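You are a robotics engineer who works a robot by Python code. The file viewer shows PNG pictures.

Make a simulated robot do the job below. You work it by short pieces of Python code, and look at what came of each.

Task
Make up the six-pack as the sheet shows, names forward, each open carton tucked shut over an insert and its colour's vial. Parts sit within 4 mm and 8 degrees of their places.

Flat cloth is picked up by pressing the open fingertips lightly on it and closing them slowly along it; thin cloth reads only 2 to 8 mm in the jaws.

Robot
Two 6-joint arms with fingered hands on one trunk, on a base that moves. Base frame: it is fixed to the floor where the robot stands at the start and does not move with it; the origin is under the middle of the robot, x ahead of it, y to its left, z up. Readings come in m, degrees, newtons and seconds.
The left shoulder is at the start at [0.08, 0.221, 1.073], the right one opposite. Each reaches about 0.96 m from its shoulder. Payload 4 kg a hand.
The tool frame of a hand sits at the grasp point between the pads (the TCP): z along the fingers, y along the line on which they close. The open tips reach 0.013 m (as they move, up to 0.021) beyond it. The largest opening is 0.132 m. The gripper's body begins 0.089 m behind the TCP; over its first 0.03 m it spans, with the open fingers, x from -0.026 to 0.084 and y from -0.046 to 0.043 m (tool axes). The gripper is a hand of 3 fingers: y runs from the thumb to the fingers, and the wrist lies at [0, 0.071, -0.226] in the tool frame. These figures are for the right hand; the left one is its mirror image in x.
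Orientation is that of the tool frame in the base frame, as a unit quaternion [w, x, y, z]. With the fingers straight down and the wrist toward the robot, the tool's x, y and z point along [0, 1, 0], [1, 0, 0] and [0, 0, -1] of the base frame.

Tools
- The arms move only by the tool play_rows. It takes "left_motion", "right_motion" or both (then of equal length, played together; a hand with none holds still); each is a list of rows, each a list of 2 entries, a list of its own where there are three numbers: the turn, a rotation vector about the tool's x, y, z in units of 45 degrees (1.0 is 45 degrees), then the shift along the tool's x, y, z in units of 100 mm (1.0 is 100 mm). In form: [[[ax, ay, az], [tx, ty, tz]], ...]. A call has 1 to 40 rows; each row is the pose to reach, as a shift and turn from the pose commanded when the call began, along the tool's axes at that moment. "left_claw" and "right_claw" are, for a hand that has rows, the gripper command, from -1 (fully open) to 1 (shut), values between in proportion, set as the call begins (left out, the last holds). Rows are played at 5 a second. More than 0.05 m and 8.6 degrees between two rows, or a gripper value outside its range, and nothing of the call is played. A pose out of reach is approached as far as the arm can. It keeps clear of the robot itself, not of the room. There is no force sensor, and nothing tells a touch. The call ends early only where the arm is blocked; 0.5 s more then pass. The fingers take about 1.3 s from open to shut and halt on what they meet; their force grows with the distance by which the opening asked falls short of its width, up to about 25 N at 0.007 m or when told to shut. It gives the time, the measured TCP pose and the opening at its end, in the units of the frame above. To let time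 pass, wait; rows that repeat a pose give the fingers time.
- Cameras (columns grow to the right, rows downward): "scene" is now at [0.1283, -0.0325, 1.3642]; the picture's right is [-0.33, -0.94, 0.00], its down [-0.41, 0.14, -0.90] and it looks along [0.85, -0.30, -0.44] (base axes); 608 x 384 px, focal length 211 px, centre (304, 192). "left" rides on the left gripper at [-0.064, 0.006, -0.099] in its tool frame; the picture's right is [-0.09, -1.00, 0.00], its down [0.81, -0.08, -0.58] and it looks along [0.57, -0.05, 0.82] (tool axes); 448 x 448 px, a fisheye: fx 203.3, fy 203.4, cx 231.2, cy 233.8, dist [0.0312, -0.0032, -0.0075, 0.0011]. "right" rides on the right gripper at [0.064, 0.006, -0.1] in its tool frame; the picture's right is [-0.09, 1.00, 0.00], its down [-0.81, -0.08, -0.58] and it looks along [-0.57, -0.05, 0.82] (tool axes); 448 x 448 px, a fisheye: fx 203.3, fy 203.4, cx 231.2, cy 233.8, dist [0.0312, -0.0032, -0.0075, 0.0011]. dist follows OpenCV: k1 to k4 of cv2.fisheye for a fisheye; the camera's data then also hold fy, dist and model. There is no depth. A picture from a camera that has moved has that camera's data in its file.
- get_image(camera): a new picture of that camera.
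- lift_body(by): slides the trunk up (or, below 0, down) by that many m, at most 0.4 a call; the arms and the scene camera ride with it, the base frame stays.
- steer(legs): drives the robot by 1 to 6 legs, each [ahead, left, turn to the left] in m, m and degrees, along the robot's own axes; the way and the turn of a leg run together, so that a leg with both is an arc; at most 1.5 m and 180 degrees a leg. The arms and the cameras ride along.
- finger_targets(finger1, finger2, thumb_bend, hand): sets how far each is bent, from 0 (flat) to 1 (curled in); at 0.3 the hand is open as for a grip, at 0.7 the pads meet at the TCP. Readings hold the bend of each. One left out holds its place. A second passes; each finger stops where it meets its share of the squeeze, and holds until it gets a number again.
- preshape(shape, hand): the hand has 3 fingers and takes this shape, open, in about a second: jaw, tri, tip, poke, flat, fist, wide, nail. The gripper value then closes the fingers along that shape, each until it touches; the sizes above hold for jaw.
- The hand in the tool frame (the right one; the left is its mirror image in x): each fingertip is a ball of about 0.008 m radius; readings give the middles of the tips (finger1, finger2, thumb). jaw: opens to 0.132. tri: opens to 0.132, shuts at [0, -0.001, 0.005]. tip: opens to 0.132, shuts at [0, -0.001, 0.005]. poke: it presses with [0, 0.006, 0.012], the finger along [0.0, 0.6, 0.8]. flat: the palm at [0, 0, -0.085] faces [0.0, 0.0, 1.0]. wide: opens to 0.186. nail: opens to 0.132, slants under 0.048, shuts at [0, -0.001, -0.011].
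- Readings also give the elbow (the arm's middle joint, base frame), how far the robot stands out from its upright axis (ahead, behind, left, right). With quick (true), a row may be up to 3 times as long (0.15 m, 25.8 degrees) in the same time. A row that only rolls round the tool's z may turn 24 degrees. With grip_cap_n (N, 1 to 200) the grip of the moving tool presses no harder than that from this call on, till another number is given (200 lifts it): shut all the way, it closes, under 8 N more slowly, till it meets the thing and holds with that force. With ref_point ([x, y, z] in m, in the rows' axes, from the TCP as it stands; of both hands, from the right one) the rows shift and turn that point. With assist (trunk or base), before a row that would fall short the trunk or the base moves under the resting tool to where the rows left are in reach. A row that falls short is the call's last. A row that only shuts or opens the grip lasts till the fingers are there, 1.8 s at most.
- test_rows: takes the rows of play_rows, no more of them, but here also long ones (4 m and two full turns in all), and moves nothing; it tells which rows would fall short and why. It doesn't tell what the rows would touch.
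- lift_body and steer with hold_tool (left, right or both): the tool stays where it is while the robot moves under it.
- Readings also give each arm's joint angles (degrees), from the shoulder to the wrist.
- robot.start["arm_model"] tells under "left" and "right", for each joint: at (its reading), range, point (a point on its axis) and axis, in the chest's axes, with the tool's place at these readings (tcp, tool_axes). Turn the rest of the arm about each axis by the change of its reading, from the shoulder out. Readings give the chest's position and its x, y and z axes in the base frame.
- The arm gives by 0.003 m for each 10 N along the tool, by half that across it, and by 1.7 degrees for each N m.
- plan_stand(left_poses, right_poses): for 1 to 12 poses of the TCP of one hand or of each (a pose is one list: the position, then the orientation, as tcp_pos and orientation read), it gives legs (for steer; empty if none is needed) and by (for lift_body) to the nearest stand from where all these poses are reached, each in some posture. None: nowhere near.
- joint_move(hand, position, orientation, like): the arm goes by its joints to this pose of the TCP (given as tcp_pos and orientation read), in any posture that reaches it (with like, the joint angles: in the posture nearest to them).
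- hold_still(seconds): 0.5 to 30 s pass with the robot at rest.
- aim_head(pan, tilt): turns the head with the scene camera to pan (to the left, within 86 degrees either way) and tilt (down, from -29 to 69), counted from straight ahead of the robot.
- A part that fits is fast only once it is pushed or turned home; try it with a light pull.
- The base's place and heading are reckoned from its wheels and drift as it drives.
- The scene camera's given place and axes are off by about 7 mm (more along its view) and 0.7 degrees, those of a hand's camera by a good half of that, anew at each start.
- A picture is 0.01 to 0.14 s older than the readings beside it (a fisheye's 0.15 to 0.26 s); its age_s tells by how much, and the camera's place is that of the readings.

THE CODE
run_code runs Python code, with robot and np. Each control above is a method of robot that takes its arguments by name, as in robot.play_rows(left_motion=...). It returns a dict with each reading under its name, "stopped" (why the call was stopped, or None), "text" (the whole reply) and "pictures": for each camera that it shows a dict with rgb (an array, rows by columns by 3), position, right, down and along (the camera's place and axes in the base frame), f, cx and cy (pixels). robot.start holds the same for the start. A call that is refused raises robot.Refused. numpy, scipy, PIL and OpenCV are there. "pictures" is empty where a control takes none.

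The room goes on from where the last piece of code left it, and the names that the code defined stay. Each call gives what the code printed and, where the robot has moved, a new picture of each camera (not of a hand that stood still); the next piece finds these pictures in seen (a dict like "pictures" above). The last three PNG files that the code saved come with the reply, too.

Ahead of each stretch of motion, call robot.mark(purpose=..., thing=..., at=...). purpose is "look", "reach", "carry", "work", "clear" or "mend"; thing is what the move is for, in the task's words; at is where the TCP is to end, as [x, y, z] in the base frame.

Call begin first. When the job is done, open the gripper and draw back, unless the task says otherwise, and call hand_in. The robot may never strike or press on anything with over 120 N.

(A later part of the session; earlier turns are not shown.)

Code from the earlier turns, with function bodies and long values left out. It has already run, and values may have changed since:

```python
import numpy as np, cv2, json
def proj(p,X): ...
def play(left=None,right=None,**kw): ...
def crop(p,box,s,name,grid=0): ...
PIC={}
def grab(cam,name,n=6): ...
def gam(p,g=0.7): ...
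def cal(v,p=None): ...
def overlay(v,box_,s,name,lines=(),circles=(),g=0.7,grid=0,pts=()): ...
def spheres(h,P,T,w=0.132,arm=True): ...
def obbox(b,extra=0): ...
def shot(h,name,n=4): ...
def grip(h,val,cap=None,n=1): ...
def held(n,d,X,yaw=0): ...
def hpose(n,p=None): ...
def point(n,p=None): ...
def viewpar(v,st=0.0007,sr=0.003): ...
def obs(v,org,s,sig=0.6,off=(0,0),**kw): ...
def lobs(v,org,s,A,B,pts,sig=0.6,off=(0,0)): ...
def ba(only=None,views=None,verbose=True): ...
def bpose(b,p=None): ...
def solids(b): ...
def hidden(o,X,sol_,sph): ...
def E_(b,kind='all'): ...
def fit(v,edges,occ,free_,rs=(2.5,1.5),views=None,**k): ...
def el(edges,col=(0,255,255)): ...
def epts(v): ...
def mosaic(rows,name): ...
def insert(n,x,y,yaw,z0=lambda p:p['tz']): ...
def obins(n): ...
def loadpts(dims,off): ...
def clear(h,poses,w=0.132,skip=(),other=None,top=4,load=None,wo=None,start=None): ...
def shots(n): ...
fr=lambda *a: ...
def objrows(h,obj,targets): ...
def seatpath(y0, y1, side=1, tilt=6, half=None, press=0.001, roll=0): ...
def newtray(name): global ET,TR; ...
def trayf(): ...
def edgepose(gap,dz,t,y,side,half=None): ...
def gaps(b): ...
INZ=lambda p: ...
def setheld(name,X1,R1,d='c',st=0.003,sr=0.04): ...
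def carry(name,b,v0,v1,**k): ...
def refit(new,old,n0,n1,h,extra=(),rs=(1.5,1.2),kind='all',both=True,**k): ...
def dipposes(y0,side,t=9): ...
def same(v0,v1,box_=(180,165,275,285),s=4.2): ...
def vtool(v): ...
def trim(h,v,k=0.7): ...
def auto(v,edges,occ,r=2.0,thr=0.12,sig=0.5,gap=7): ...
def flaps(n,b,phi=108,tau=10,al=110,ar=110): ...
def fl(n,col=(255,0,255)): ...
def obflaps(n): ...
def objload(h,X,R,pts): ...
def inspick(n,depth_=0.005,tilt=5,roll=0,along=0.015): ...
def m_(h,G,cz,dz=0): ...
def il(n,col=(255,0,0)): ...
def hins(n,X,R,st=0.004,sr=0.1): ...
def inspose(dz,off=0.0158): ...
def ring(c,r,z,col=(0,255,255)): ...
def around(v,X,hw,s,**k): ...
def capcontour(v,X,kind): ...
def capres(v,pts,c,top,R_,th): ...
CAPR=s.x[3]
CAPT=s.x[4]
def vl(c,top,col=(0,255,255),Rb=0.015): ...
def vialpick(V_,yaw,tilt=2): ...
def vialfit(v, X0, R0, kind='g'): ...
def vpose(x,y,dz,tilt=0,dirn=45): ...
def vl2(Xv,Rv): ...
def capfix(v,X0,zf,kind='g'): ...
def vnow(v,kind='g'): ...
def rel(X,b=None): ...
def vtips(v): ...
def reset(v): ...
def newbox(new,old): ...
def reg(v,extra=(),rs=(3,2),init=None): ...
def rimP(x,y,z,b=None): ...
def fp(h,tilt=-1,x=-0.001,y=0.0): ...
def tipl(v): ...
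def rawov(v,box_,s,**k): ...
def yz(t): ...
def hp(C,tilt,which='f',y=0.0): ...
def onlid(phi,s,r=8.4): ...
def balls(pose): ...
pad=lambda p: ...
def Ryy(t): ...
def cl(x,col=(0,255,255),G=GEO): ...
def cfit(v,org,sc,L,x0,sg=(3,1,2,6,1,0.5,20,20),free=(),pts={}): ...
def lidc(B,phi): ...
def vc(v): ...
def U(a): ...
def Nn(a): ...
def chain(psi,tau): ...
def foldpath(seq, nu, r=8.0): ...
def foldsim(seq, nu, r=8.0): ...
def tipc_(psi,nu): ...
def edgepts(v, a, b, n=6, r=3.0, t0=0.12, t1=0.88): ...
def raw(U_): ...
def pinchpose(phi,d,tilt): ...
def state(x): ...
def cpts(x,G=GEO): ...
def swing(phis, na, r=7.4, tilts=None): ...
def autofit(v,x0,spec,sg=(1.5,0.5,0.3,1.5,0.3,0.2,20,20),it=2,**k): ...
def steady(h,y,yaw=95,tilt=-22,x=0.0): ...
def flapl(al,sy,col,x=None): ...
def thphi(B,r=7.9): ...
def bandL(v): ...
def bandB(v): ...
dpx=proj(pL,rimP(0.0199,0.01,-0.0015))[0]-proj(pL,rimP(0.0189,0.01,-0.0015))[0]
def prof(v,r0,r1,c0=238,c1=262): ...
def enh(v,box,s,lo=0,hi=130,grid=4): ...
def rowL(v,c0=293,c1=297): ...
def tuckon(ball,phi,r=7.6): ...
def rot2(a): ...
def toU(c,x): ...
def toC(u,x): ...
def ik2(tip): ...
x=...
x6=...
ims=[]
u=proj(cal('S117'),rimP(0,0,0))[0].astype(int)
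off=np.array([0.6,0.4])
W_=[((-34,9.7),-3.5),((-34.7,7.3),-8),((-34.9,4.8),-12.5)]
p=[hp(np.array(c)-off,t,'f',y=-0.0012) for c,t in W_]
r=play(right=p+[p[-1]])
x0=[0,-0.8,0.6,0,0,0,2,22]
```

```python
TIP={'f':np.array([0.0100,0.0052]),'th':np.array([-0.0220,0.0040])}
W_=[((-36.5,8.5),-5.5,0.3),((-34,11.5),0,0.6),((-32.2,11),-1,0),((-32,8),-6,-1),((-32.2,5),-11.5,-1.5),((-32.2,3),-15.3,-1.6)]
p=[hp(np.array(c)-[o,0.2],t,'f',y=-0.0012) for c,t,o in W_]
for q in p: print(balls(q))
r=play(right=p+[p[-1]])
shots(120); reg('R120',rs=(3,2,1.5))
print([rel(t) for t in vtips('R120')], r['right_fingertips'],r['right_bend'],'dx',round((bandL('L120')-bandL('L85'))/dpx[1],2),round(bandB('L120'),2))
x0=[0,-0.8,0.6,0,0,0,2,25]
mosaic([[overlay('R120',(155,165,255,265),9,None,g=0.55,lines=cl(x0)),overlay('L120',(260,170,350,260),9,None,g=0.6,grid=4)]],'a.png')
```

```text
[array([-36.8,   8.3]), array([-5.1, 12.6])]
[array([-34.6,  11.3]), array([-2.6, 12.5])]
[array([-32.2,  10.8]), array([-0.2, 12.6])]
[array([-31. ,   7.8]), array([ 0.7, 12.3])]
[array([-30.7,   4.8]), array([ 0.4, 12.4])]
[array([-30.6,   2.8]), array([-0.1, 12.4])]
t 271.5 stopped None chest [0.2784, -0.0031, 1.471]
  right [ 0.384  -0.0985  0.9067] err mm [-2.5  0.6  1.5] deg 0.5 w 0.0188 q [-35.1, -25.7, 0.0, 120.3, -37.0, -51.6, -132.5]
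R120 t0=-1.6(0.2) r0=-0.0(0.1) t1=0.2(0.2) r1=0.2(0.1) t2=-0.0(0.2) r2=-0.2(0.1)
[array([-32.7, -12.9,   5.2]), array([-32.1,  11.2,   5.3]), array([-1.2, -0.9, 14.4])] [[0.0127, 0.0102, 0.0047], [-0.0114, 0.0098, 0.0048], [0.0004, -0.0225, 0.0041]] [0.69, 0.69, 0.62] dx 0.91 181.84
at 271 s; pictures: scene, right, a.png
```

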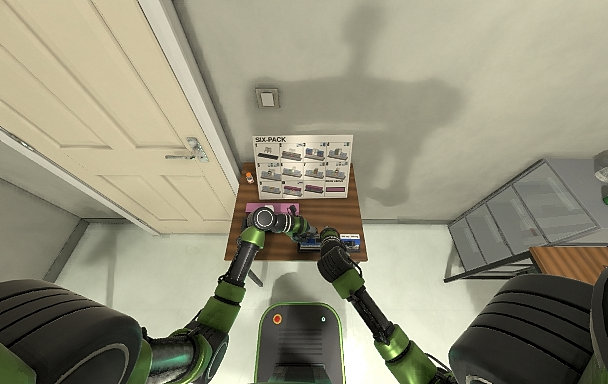

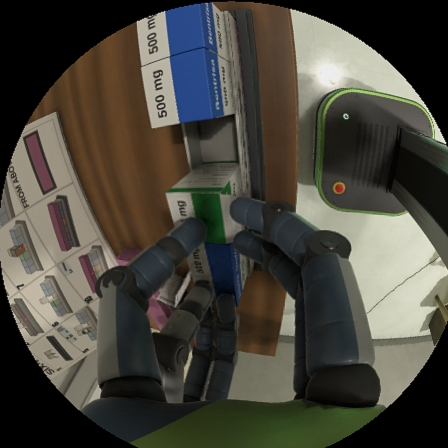

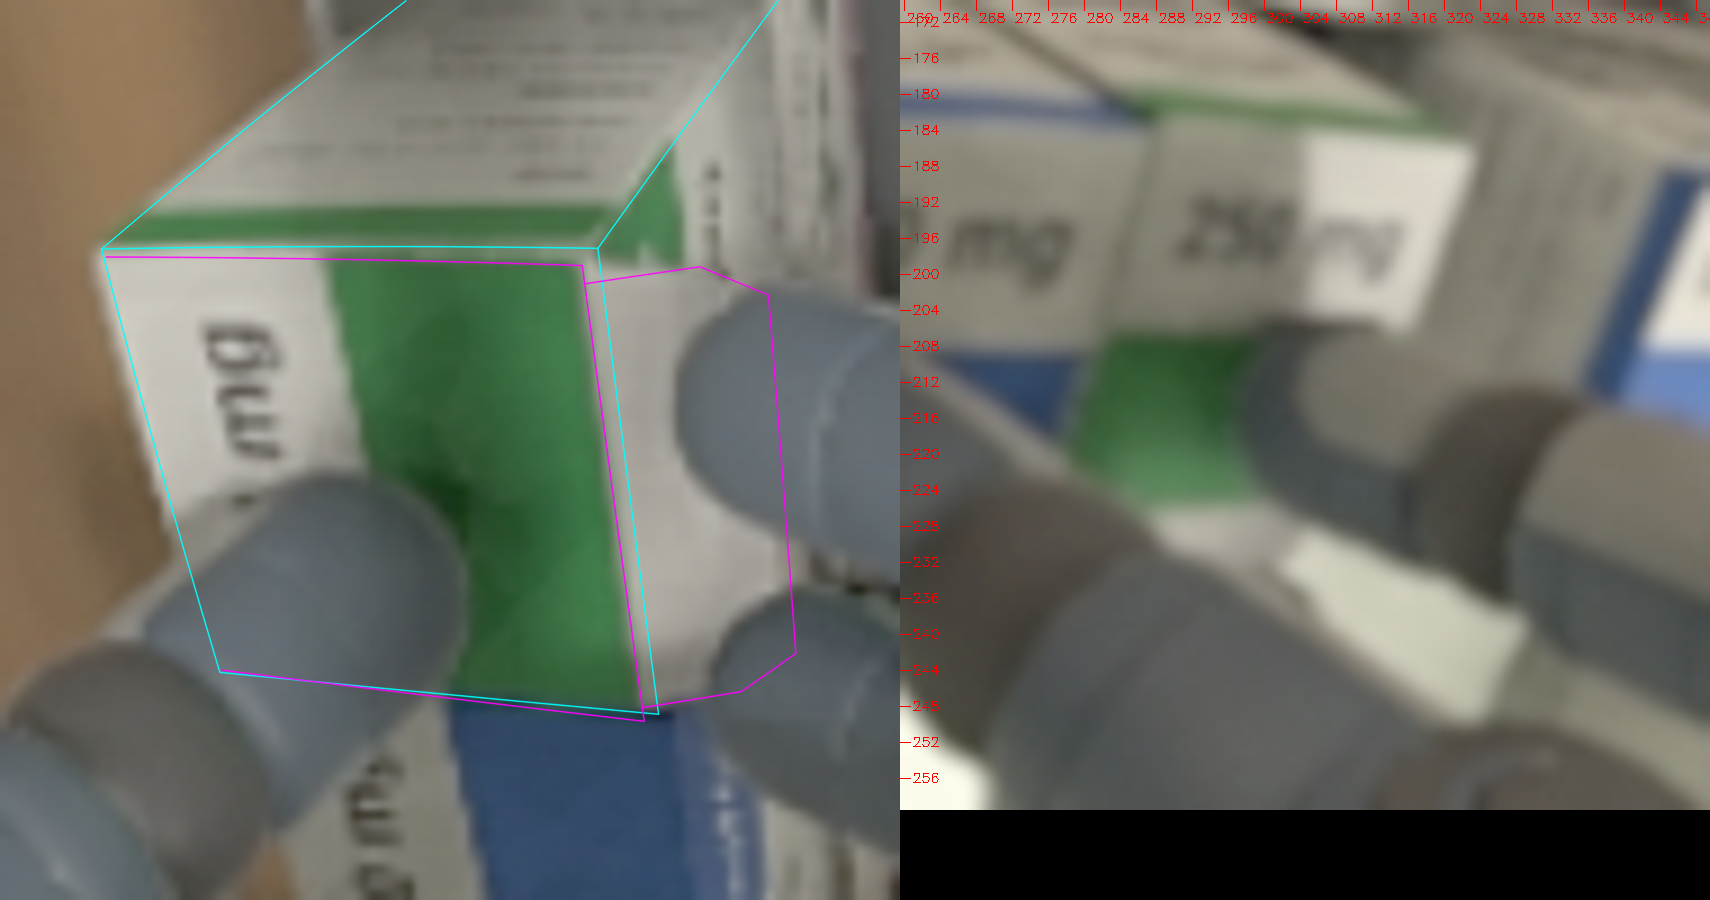

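```python
x,B=cfit('R120',(155,165),9,{'BRT-FRT':[(150,243),(350,241),(560,240)],'FRT-FRB':[(625,210),(672,143)],'eL-eR':[(580,290),(608,500),(638,690)],'hR-eR':[(330,259),(450,261),(565,262)],'hR-hL':[(103,290),(165,510)],'eL-hL':[(460,700),(620,708)]},[0.9,0,0,0,0,0,0,10],sg=(1,1,0.5,1.5,1,0.5,2,1))
ims=[]
L=[]
for ta,col in((0,(0,255,255)),(15,(255,255,0)),(30,(255,0,0))): L+=[(l[0],l[1],col) for l in cl(np.r_[x[:7],ta])[-6:]]
bx=(212,186,252,252)
mosaic([[overlay('R120',bx,14,None,g=0.5,lines=L),enh('R120',bx,14,lo=30,hi=170),overlay('L120',(275,212,320,250),14,None,g=0.7,lines=[])]],'a.png')
print(CAPR,CAPT)
```

```text
dx=0.7(0.3) dy=-0.7(0.3) dz=0.3(0.4) pitch=-0.7(1.0) yaw=-0.4(0.5) roll=0.1(0.4) phi=1.5(0.9) tau=10.0(1.0) {}
balls in carton frame [[-33.1, -12.6, 5.3], [-32.9, 11.5, 5.5], [-1.7, -0.1, 14.2]]
0.011173911512415305 0.0031609730456691764
at 271 s; pictures: a.png
```

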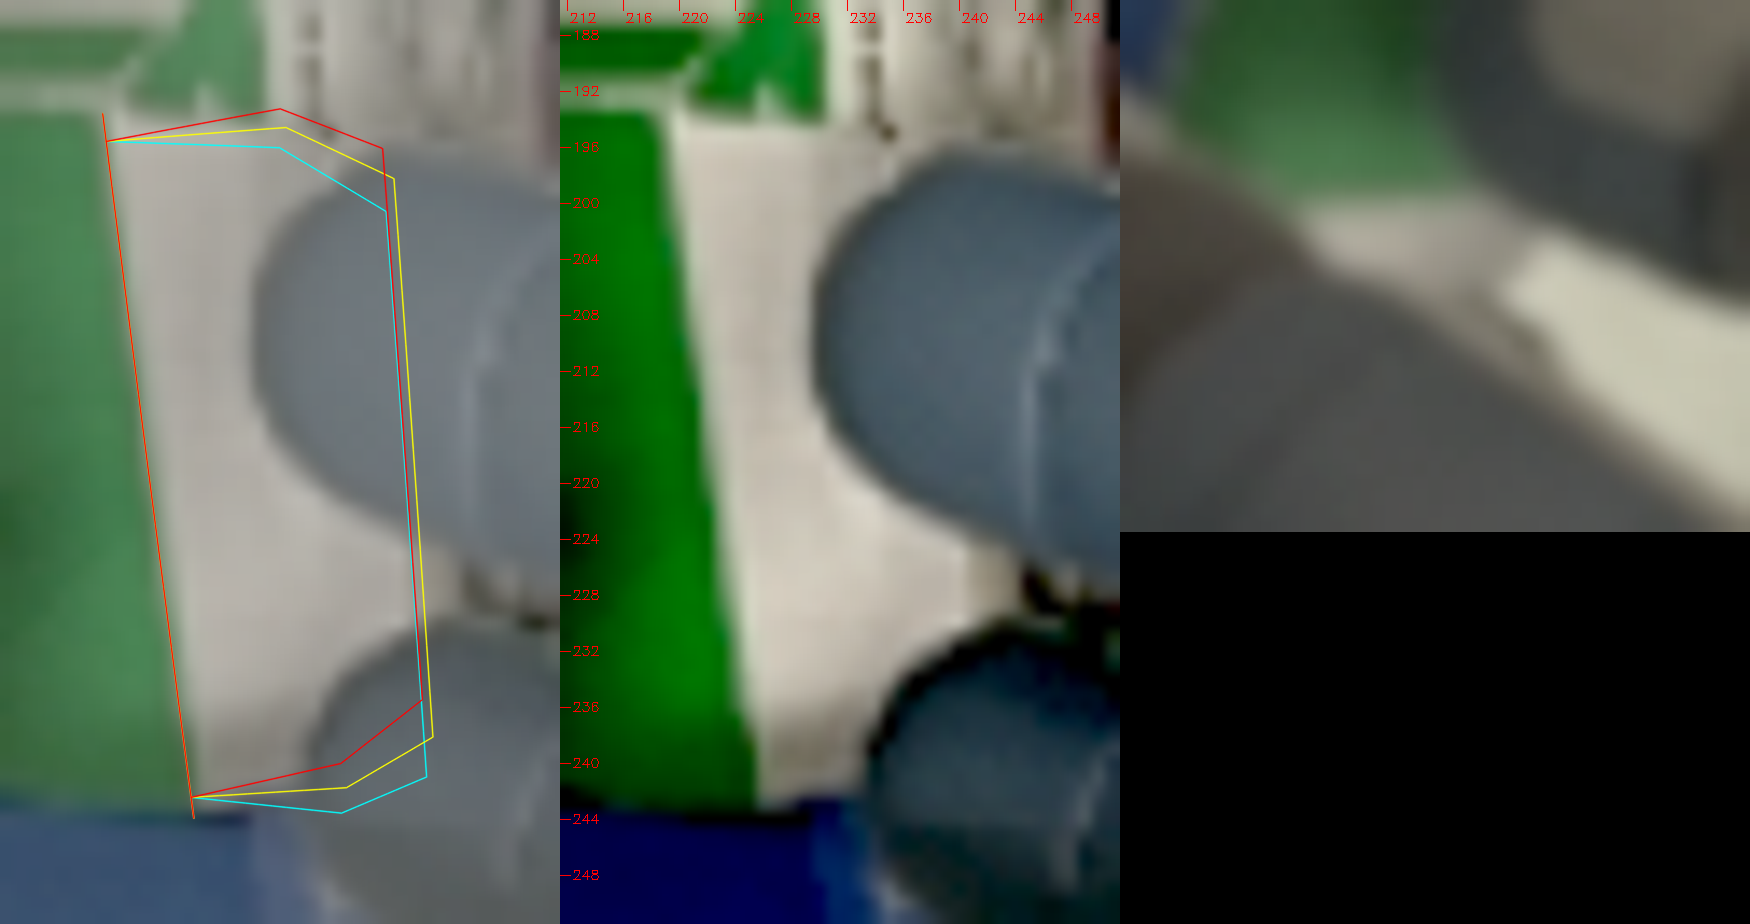

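```python
import linecache
SRC={}
for k,v in linecache.cache.items():
    if k.startswith('code'):
        try: SRC[int(k[4:])]=''.join(v[2])
        except Exception as e: pass
ks=sorted(SRC); print(ks[-1],len(ks))
for n in ks[-9:-1]:
    print('-----',n); print(SRC[n][:2500])
```

```text
228 229
----- 220

TIP={'f':np.array([0.0101,0.0050]),'th':np.array([-0.0210,0.0039])}
off=np.array([2.3,12.3])-balls(CMD['right'])[1]; print(off, np.array([-28.45,15])-balls(CMD['right'])[0])
off=np.array([-0.8,0.9])
W_=[((-27.2,12.3),2),((-27,9.3),-4),((-27.2,6.3),-10),((-27.5,3.3),-15.5),((-27.7,0.8),-20)]
p=[hp(np.array(c)-off,t,'f',y=-0.0012) for c,t in W_]
for q in p:
    f,t=balls(q); ph=thphi(t+off,8.9); print(f+off,t+off,round(ph,1))
r=play(right=p+[p[-1]])
shots(116); reg('R116',rs=(3,2,1.5))
print([rel(t) for t in vtips('R116')], r['right_fingertips'],r['right_bend'],'dx',round((bandL('L116')-bandL('L85'))/dpx[1],2))
x0=[0,-0.8,0.6,0,0,0,5,65]
mosaic([[overlay('R116',(165,165,265,265),9,None,g=0.55,lines=cl(x0)),overlay('L116',(260,170,350,260),9,None,g=0.6,grid=4)]],'a.png')

----- 221

a=enh('R116',(222,184,262,254),13,hi=150)
b=overlay('R116',(222,184,262,254),13,None,g=0.55,lines=cl([0.3,-0.8,0,0,0,0,0,40],(0,255,255))[-5:]+[(l[0],l[1],(255,255,0)) for l in cl([0.3,-0.8,0,0,0,0,0,60])[-5:]]+[(l[0],l[1],(255,0,0)) for l in cl([0.3,-0.8,0,0,0,0,0,80])[-5:]]+cl([0.3,-0.8,0,0,0,0,0,80])[:4])
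c=overlay('L116',(270,205,320,255),14,None,g=0.5)
mosaic([[a,b,c]],'a.png'); print(rel(cal('R116')['position']))

----- 222

TIP={'f':np.array([0.0099,0.0050]),'th':np.array([-0.0212,0.0039])}
off=np.array([-0.3,0.9])
W_=[((-28.3,4.5),-14),((-30.3,7.3),-8.5),((-31,5),-12.5),((-30.8,2),-17.5),((-30.2,-0.8),-22.5),((-29.2,-2.8),-26)]
p=[hp(np.array(c)-off,t,'f',y=-0.0012) for c,t in W_]
for q in p:
    f,t=balls(q); ph=thphi(t+off,8.9); print(f+off,t+off,round(ph,1))
r=play(right=p+[p[-1]])
shots(117); reg('R117',rs=(3,2,1.5))
print([rel(t) for t in vtips('R117')], r['right_fingertips'],r['right_bend'],'dx',round((bandL('L117')-bandL('L85'))/dpx[1],2))
x0=[0,-0.8,0.6,0,0,0,5,65]
mosaic([[overlay('R117',(165,165,265,265),9,None,g=0.55,lines=cl(x0)),overlay('L117',(260,170,350,260),9,None,g=0.6,grid=4)]],'a.png')

----- 223

x,B=cfit('R117',(165,165),9,{'BRT-FRT':[(100,205),(300,222),(490,236)],'FRT-FRB':[(560,205),(635,142)],'eL-eR':[(493,280),(530,540),(545,640)],'hR-eR':[(265,231),(380,246),(480,257)],'hR-hL':[(66,250),(135,510)],'eL-hL':[(380,675),(520,712)]},[3,0,0,1,0,0,0,10],sg=(3,1,2,1.5,1,0.5,2,1))
x6,B6=cfit('R116',(165,165),9,{'BRT-FRT':[(150,211),(350,217),(560,224)],'FRT-FRB':[(615,195),(668,135)],'eL-eR':[(570,260),(598,520),(606,620)],'hR-eR':[(320,226),(440,232),(555,238)],'hR-hL':[(98,250),(160,480)],'eL-hL':[(420,663),(590,685)]},[0,0,0,0,0,0,0,10],sg=(3,1,2,1.5,1,0.5,2,1))
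ims=[]
for v,xx,bx in(('R116',x6,(215,184,260,256)),('R117',x,(208,184,253,256))):
    L=[]
    for ta,col in((0,(0,255,255)),(20,(255,255,0)),(40,(255,0,0))): L+=[(l[0],l[1],col) for l in cl(np.r_[xx[:7],ta])[-6:]]
    ims.append(overlay(v,bx,12,None,g=0.5,lines=L,circles=[(t,0.0075) for t in vtips(v)[:2]]))
ims.append(enh('R117',(208,184,253,256),12,hi=150))
mosaic([ims],'a.png')
grab('scene','S117',n=6); u=proj(cal('S117'),rimP(0,0,0))[0].astype(int)
crop(gam(PIC['S117'],0.7),(u[0]-50,u[1]-30,u[0]+50,u[1]+30),10,'b.png');

----- 224

W_=[((-29.5,1),-20),((-30,5.5),-12),((-30.8,9.5),-4.5),((-32.3,12),0.5),((-34.3,12),0.5)]
p=[hp(np.array(c)-off,t,'f',y=-0.0012) for c,t in W_]
for q in p:
    f,t=balls(q); ph=thphi(t+off,8.9); print(f+off,t+off,round(ph,1))
r=play(right=p+[p[-1]])
shots(118); reg('R118',rs=(3,2,1.5))
print([rel(t) for t in vtips('R118')], r['right_fingertips'],r['right_bend'],'dx',round((bandL('L118')-bandL('L85'))/dpx[1],2),round(bandB('L118'),2))
x0=[0,-0.8,0.6,0,0,0,4,0]
mosaic([[overlay('R118',(155,165,255,265),9,None,g=0.55,lines=cl(x0)),overlay('L118',(260,170,350,260),9,None,g=0.6,grid=4)]],'a.png')

----- 225

off=np.array([0.6,0.4])
W_=[((-34,9.7),-3.5),((-34.7,7.3),-8),((-34.9,4.8),-12.5)]
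p=[hp(np.array(c)-off,t,'f',y=-0.0012) for c,t in W_]
r=play(right=p+[p[-1]])
shots(119); reg('R119',rs=(3,2,1.5))
print([rel(t) for t in vtips('R119')], r['right_fingertips'],r['right_bend'],'dx',round((bandL('L119')-bandL('L85'))/dpx[1],2),round(bandB('L119'),2))
x0=[0,-0.8,0.6,0,0,0,2,22]
mosaic([[overlay('R119',(155,165,255,265),9,None,g=0.55,lines=cl(x0)),overlay('L119',(260,170,350,260),9,None,g=0.6,grid=4)]],'a.png')

----- 226

TIP={'f':np.array([0.0100,0.0052]),'th':np.array([-0.0220,0.0040])}
W_=[((-36.5,8.5),-5.5,0.3),((-34,11.5),0,0.6),((-32.2,11),-1,0),((-32,8),-6,-1),((-32.2,5),-11.5,-1.5),((-32.2,3),-15.3,-1.6)]
p=[hp(np.array(c)-[o,0.2],t,'f',y=-0.0012) for c,t,o in W_]
for q in p: print(balls(q))
r=play(right=p+[p[-1]])
shots(120); reg('R120',rs=(3,2,1.5))
print([rel(t) for t in vtips('R120')], r['right_fingertips'],r['right_bend'],'dx',round((bandL('L120')-bandL('L85'))/dpx[1],2),round(bandB('L120'),2))
x0=[0,-0.8,0.6,0,0,0,2,25]
mosaic([[overlay('R120',(155,165,255,265),9,None,g=0.55,lines=cl(x0)),overlay('L120',(260,170,350,260),9,None,g=0.6,grid=4)]],'a.png')

----- 227

x,B=cfit('R120',(155,165),9,{'BRT-FRT':[(150,243),(350,241),(560,240)],'FRT-FRB':[(625,210),(672,143)],'eL-eR':[(580,290),(608,500),(638,690)],'hR-eR':[(330,259),(450,261),(565,262)],'hR-hL':[(103,290),(165,510)],'eL-hL':[(460,700),(620,708)]},[0.9,0,0,0,0,0,0,10],sg=(1,1,0.5,1.5,1,0.5,2,1))
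ims=[]
L=[]
for ta,col in((0,(0,255,255)),(15,(255,255,0)),(30,(255,0,0))): L+=[(l[0],l[1],col) for l in cl(np.r_[x[:7],ta])[-6:]]
bx=(212,186,252,252)
mosaic([[overlay('R120',bx,14,None,g=0.5,lines=L),enh('R120',bx,14,lo=30,hi=170),overlay('L120',(275,212,320,250),14,None,g=0.7,lines=[])]],'a.png')
print(CAPR,CAPT)
at 271 s; pictures: none, as the robot has not moved
```

```python
import inspect,re
def showdef(name):
    for n in sorted(SRC,reverse=True):
        m=re.search(r'^def '+name+r'\(.*?(?=^\S)',SRC[n]+'\nx',re.S|re.M)
        if m: print('#',n); print(m.group(0)); return
    print('no def',name)
for nm in ['hp','balls','thphi','tuckon','ik2','chain','foldsim','pinchpose','steady','rimP','rel','cpts','cl','cfit','play','path','grip','claw','overlay','mosaic','enh','shots','reg']:
    showdef(nm)
mosaic([[overlay('R120',(0,0,448,448),2,None,g=0.7),overlay('L120',(0,0,448,448),2,None,g=0.7)]],'a.png')
mosaic([[overlay('R120',(145,150,275,280),7,None,g=0.55),overlay('L120',(250,160,380,290),7,None,g=0.6)]],'b.png')
```

```text
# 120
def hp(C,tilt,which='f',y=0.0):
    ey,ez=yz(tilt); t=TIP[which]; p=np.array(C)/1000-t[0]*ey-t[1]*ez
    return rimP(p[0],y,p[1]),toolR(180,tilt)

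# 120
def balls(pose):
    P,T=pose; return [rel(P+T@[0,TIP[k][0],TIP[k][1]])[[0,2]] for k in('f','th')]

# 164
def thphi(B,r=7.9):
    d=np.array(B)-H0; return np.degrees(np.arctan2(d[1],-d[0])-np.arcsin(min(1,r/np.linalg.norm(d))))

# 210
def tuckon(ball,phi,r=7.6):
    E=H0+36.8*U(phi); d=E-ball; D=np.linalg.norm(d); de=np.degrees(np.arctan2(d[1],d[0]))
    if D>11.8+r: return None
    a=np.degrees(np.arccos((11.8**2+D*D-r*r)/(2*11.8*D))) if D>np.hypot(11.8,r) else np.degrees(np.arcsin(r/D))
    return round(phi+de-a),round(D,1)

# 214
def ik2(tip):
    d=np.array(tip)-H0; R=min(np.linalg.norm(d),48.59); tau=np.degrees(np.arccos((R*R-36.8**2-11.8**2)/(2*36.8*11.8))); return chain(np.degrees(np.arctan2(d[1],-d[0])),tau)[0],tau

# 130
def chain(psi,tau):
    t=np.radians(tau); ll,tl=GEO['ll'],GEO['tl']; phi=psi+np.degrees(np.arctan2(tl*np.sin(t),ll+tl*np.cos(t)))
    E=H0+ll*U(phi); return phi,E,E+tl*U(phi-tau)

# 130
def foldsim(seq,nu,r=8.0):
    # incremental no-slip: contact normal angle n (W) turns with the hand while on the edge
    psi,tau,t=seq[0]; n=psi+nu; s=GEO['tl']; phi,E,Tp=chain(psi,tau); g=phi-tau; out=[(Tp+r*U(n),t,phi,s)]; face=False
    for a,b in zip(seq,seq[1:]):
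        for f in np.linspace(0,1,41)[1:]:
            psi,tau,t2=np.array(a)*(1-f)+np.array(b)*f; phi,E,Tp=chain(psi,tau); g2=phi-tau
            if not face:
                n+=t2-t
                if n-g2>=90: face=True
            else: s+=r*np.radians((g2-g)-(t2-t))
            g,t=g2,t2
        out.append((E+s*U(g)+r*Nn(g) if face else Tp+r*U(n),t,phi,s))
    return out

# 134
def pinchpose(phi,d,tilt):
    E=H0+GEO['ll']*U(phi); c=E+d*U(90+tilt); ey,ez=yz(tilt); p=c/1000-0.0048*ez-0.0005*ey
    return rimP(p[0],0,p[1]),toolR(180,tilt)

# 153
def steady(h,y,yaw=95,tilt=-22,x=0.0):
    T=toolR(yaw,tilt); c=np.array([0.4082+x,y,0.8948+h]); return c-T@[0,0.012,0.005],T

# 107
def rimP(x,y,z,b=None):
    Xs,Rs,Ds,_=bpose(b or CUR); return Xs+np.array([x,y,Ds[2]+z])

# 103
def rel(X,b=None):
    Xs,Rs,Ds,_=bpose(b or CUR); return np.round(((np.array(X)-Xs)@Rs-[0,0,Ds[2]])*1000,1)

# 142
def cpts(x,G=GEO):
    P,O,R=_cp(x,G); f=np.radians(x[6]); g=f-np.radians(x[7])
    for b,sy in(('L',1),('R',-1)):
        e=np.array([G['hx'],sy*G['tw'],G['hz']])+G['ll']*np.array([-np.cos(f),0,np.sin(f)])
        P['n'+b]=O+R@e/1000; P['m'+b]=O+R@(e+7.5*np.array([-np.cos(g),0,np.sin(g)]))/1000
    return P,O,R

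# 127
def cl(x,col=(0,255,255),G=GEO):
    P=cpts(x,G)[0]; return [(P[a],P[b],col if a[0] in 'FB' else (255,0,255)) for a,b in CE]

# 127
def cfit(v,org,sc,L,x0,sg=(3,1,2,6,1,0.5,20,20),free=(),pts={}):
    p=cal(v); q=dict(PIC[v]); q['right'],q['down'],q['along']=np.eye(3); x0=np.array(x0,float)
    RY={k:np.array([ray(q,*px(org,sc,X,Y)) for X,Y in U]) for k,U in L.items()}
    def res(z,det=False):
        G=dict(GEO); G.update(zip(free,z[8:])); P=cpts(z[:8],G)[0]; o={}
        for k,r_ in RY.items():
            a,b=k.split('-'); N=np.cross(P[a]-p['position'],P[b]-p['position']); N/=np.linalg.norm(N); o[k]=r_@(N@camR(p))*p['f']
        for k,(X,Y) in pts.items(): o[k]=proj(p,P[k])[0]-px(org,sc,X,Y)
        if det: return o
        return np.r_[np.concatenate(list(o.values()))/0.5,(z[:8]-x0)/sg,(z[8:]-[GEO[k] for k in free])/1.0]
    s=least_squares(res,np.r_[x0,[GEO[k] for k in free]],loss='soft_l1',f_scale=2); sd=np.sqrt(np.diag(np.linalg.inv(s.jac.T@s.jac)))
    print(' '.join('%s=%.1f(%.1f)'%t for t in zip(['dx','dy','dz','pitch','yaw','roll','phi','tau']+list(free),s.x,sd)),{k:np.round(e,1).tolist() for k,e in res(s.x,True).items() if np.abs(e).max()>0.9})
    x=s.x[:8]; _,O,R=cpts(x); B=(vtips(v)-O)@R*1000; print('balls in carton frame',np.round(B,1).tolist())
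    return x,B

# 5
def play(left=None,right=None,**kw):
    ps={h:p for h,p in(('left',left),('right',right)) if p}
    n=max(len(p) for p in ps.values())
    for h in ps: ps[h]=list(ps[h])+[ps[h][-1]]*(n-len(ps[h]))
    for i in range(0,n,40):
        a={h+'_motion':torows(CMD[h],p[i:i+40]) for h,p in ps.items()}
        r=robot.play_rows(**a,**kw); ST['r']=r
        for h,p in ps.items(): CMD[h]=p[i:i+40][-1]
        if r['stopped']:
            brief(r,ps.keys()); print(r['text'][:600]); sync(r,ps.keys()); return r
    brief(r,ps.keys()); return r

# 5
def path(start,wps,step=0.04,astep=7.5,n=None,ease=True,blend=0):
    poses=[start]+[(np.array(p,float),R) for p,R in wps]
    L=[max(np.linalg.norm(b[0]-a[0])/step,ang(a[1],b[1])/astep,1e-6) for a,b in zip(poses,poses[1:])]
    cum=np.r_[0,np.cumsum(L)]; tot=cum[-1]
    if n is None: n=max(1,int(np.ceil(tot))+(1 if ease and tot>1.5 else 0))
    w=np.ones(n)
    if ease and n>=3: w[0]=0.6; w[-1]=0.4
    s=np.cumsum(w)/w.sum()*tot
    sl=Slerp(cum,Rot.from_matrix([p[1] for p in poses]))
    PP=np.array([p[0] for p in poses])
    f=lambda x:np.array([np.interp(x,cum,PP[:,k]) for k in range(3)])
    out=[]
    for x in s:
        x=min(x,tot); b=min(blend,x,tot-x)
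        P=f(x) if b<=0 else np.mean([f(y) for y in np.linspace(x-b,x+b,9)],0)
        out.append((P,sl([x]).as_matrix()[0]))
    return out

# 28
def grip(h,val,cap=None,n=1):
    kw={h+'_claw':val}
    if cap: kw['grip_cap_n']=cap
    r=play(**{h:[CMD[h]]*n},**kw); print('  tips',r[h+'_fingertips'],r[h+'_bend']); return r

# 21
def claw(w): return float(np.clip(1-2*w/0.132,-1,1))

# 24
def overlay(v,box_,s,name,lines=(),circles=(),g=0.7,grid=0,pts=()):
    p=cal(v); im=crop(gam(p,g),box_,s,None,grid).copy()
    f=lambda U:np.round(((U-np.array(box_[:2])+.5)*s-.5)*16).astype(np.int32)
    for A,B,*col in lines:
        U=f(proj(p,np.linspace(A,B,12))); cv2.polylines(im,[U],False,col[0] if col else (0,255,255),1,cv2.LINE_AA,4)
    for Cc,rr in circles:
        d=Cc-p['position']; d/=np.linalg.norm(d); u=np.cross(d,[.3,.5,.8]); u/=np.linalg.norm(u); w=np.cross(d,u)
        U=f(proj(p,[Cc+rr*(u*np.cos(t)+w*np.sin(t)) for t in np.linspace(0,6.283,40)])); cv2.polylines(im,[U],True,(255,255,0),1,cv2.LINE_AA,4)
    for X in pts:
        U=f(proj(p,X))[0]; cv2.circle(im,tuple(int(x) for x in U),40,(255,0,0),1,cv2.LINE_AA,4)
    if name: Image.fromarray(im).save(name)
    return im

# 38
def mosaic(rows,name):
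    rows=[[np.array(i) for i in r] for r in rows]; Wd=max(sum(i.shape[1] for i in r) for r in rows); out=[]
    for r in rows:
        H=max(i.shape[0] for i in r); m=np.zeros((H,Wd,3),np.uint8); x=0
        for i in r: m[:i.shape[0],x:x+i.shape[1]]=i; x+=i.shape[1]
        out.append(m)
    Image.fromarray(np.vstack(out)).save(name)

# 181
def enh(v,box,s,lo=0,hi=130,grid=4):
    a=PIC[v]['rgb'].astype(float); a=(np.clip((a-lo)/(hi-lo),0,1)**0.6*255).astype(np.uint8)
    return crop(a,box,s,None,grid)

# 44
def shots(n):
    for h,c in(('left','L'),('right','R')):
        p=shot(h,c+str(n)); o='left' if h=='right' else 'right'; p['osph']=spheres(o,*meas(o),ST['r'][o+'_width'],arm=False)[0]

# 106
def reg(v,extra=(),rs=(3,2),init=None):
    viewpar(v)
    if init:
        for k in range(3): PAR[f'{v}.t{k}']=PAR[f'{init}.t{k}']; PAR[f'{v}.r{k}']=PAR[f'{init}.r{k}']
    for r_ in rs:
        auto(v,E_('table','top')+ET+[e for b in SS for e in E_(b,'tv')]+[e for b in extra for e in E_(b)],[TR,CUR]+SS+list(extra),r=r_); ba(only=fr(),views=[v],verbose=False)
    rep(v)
at 271 s; pictures: a.png, b.png
```

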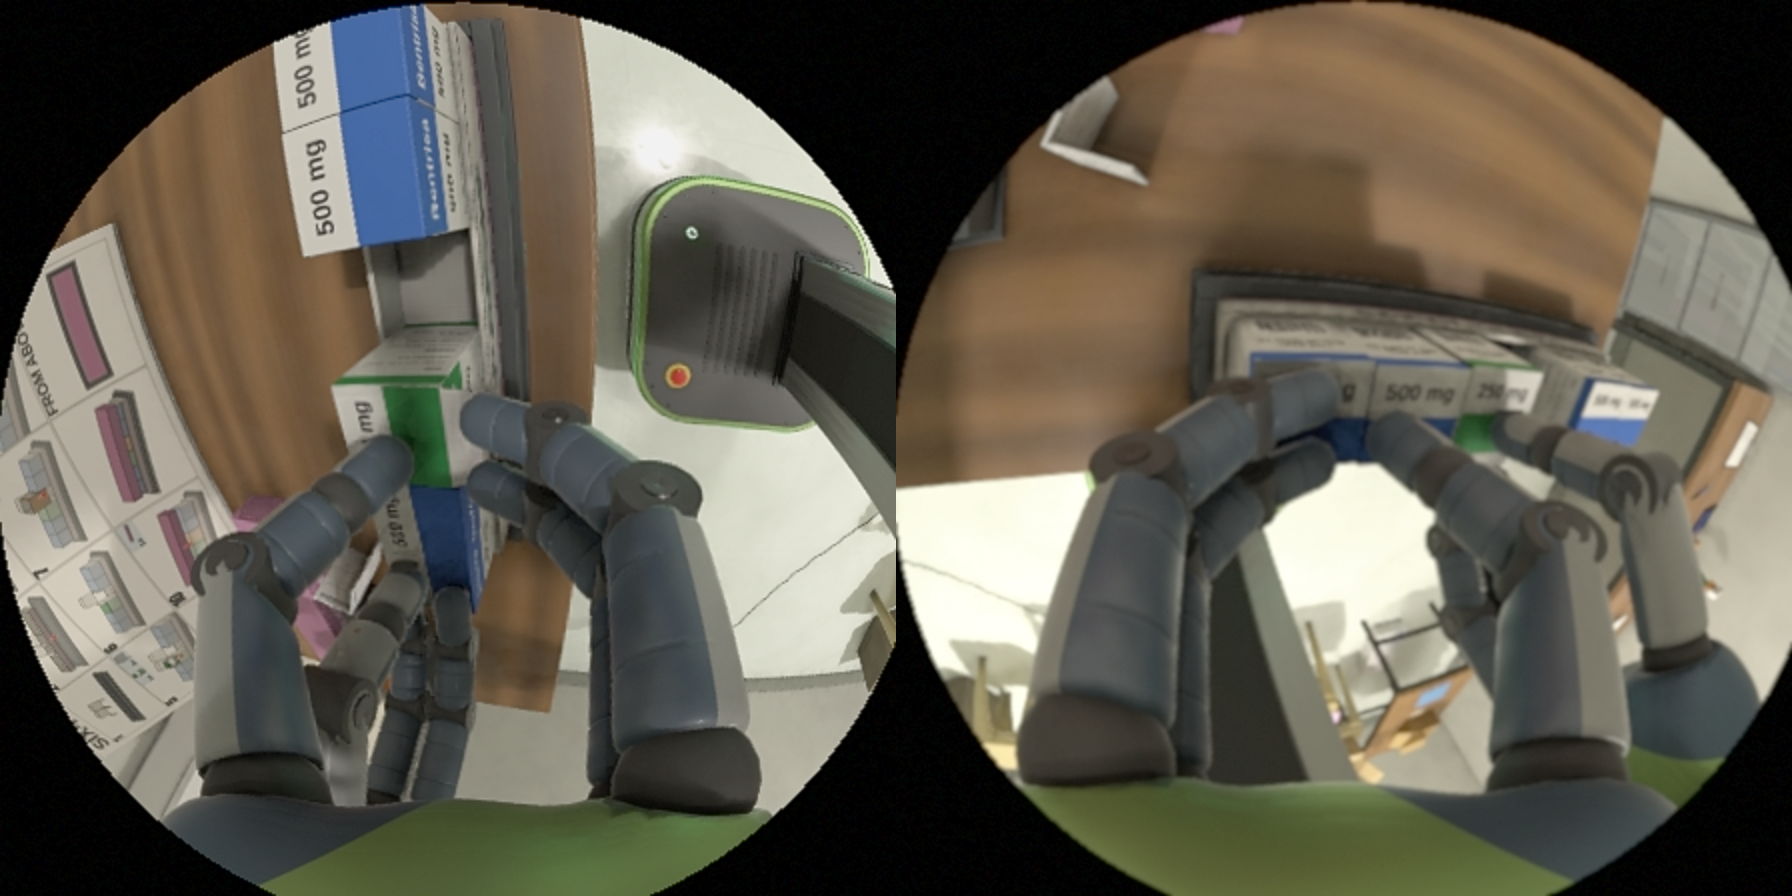

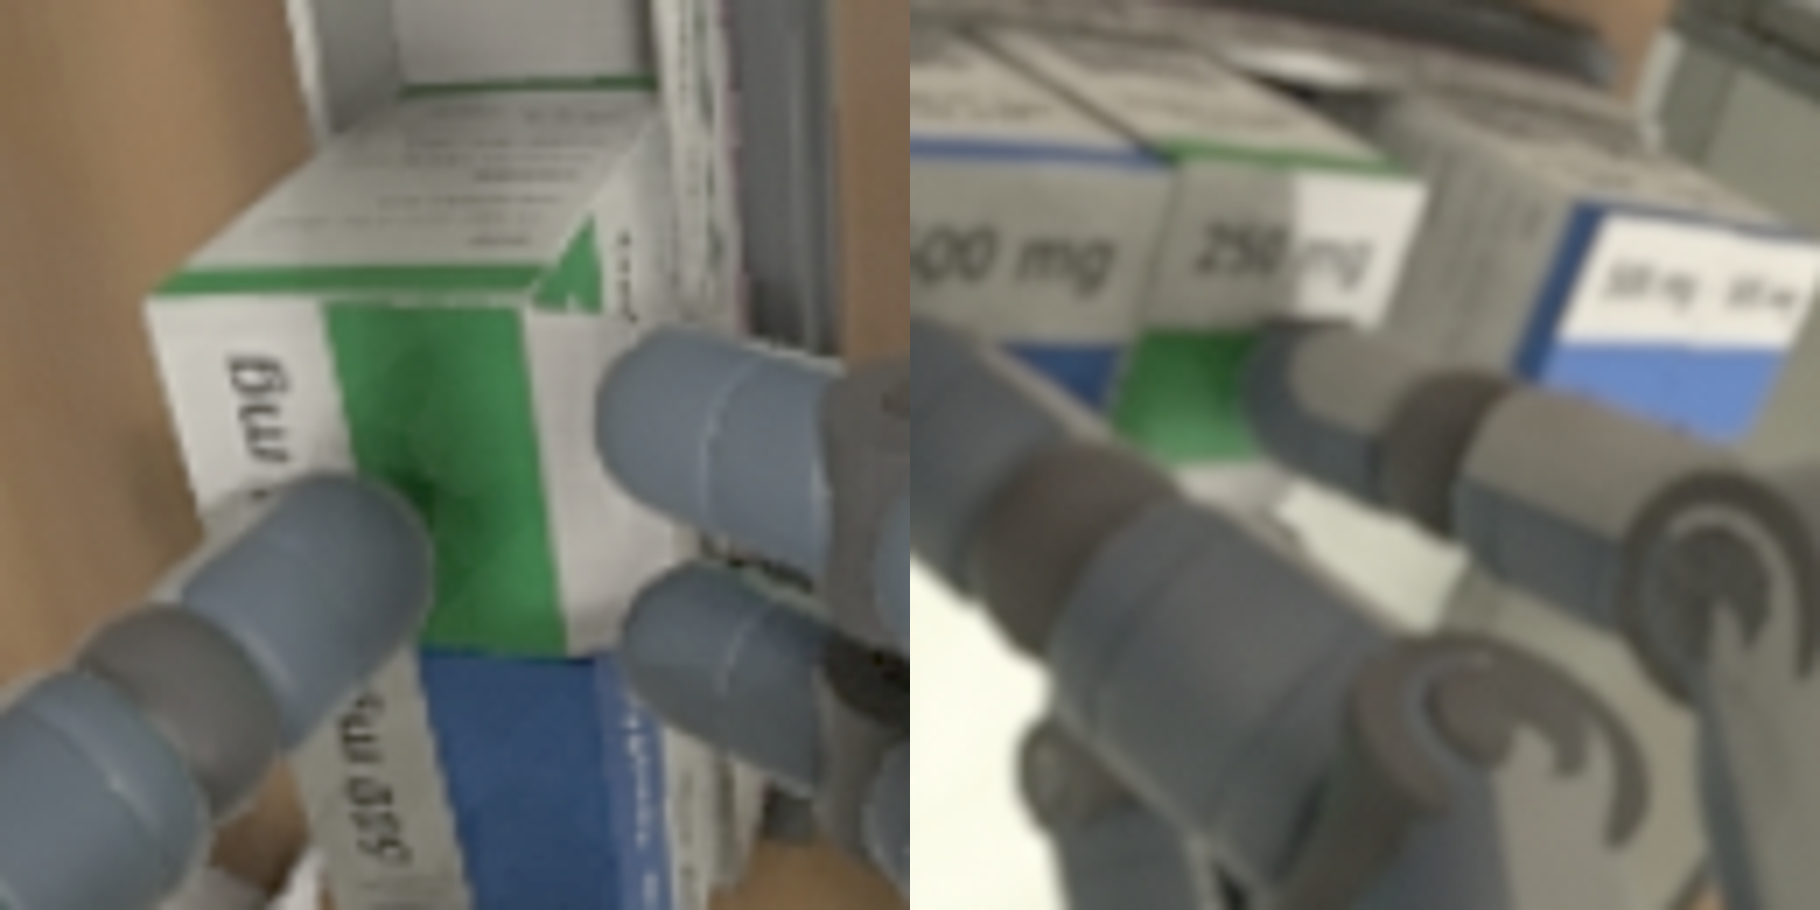

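```python
print([k for k in PIC if k[0]=='R' and k[1:].isdigit() and int(k[1:])>=84])
def lab(im,t):
    im=im.copy(); cv2.putText(im,t,(5,22),cv2.FONT_HERSHEY_SIMPLEX,0.8,(255,0,0),2); return im
def around_c(v,half=42,s=7,g=0.55,c=(-4,-10,6),**k):
    u=proj(cal(v),rimP(c[0]/1000,c[1]/1000,c[2]/1000))[0].astype(int)
    return lab(overlay(v,(u[0]-half,u[1]-half,u[0]+half,u[1]+half),s,None,g=g,**k),v)
mosaic([[around_c('R%d'%n) for n in r_] for r_ in((89,90,91),(92,93,94),(95,96,97))],'a.png')
mosaic([[around_c('R%d'%n) for n in r_] for r_ in((98,99,100),(101,102,103),(104,105,106))],'b.png')
mosaic([[around_c('R%d'%n) for n in r_] for r_ in((107,108,109),(110,111,112),(113,114,115))],'c.png')
```

```text
['R84', 'R85', 'R86', 'R87', 'R88', 'R89', 'R90', 'R91', 'R92', 'R93', 'R94', 'R95', 'R96', 'R97', 'R98', 'R99', 'R100', 'R101', 'R102', 'R103', 'R104', 'R105', 'R106', 'R107', 'R108', 'R109', 'R110', 'R111', 'R112', 'R113', 'R114', 'R115', 'R116', 'R117', 'R118', 'R119', 'R120']
at 271 s; pictures: a.png, b.png, c.png
```

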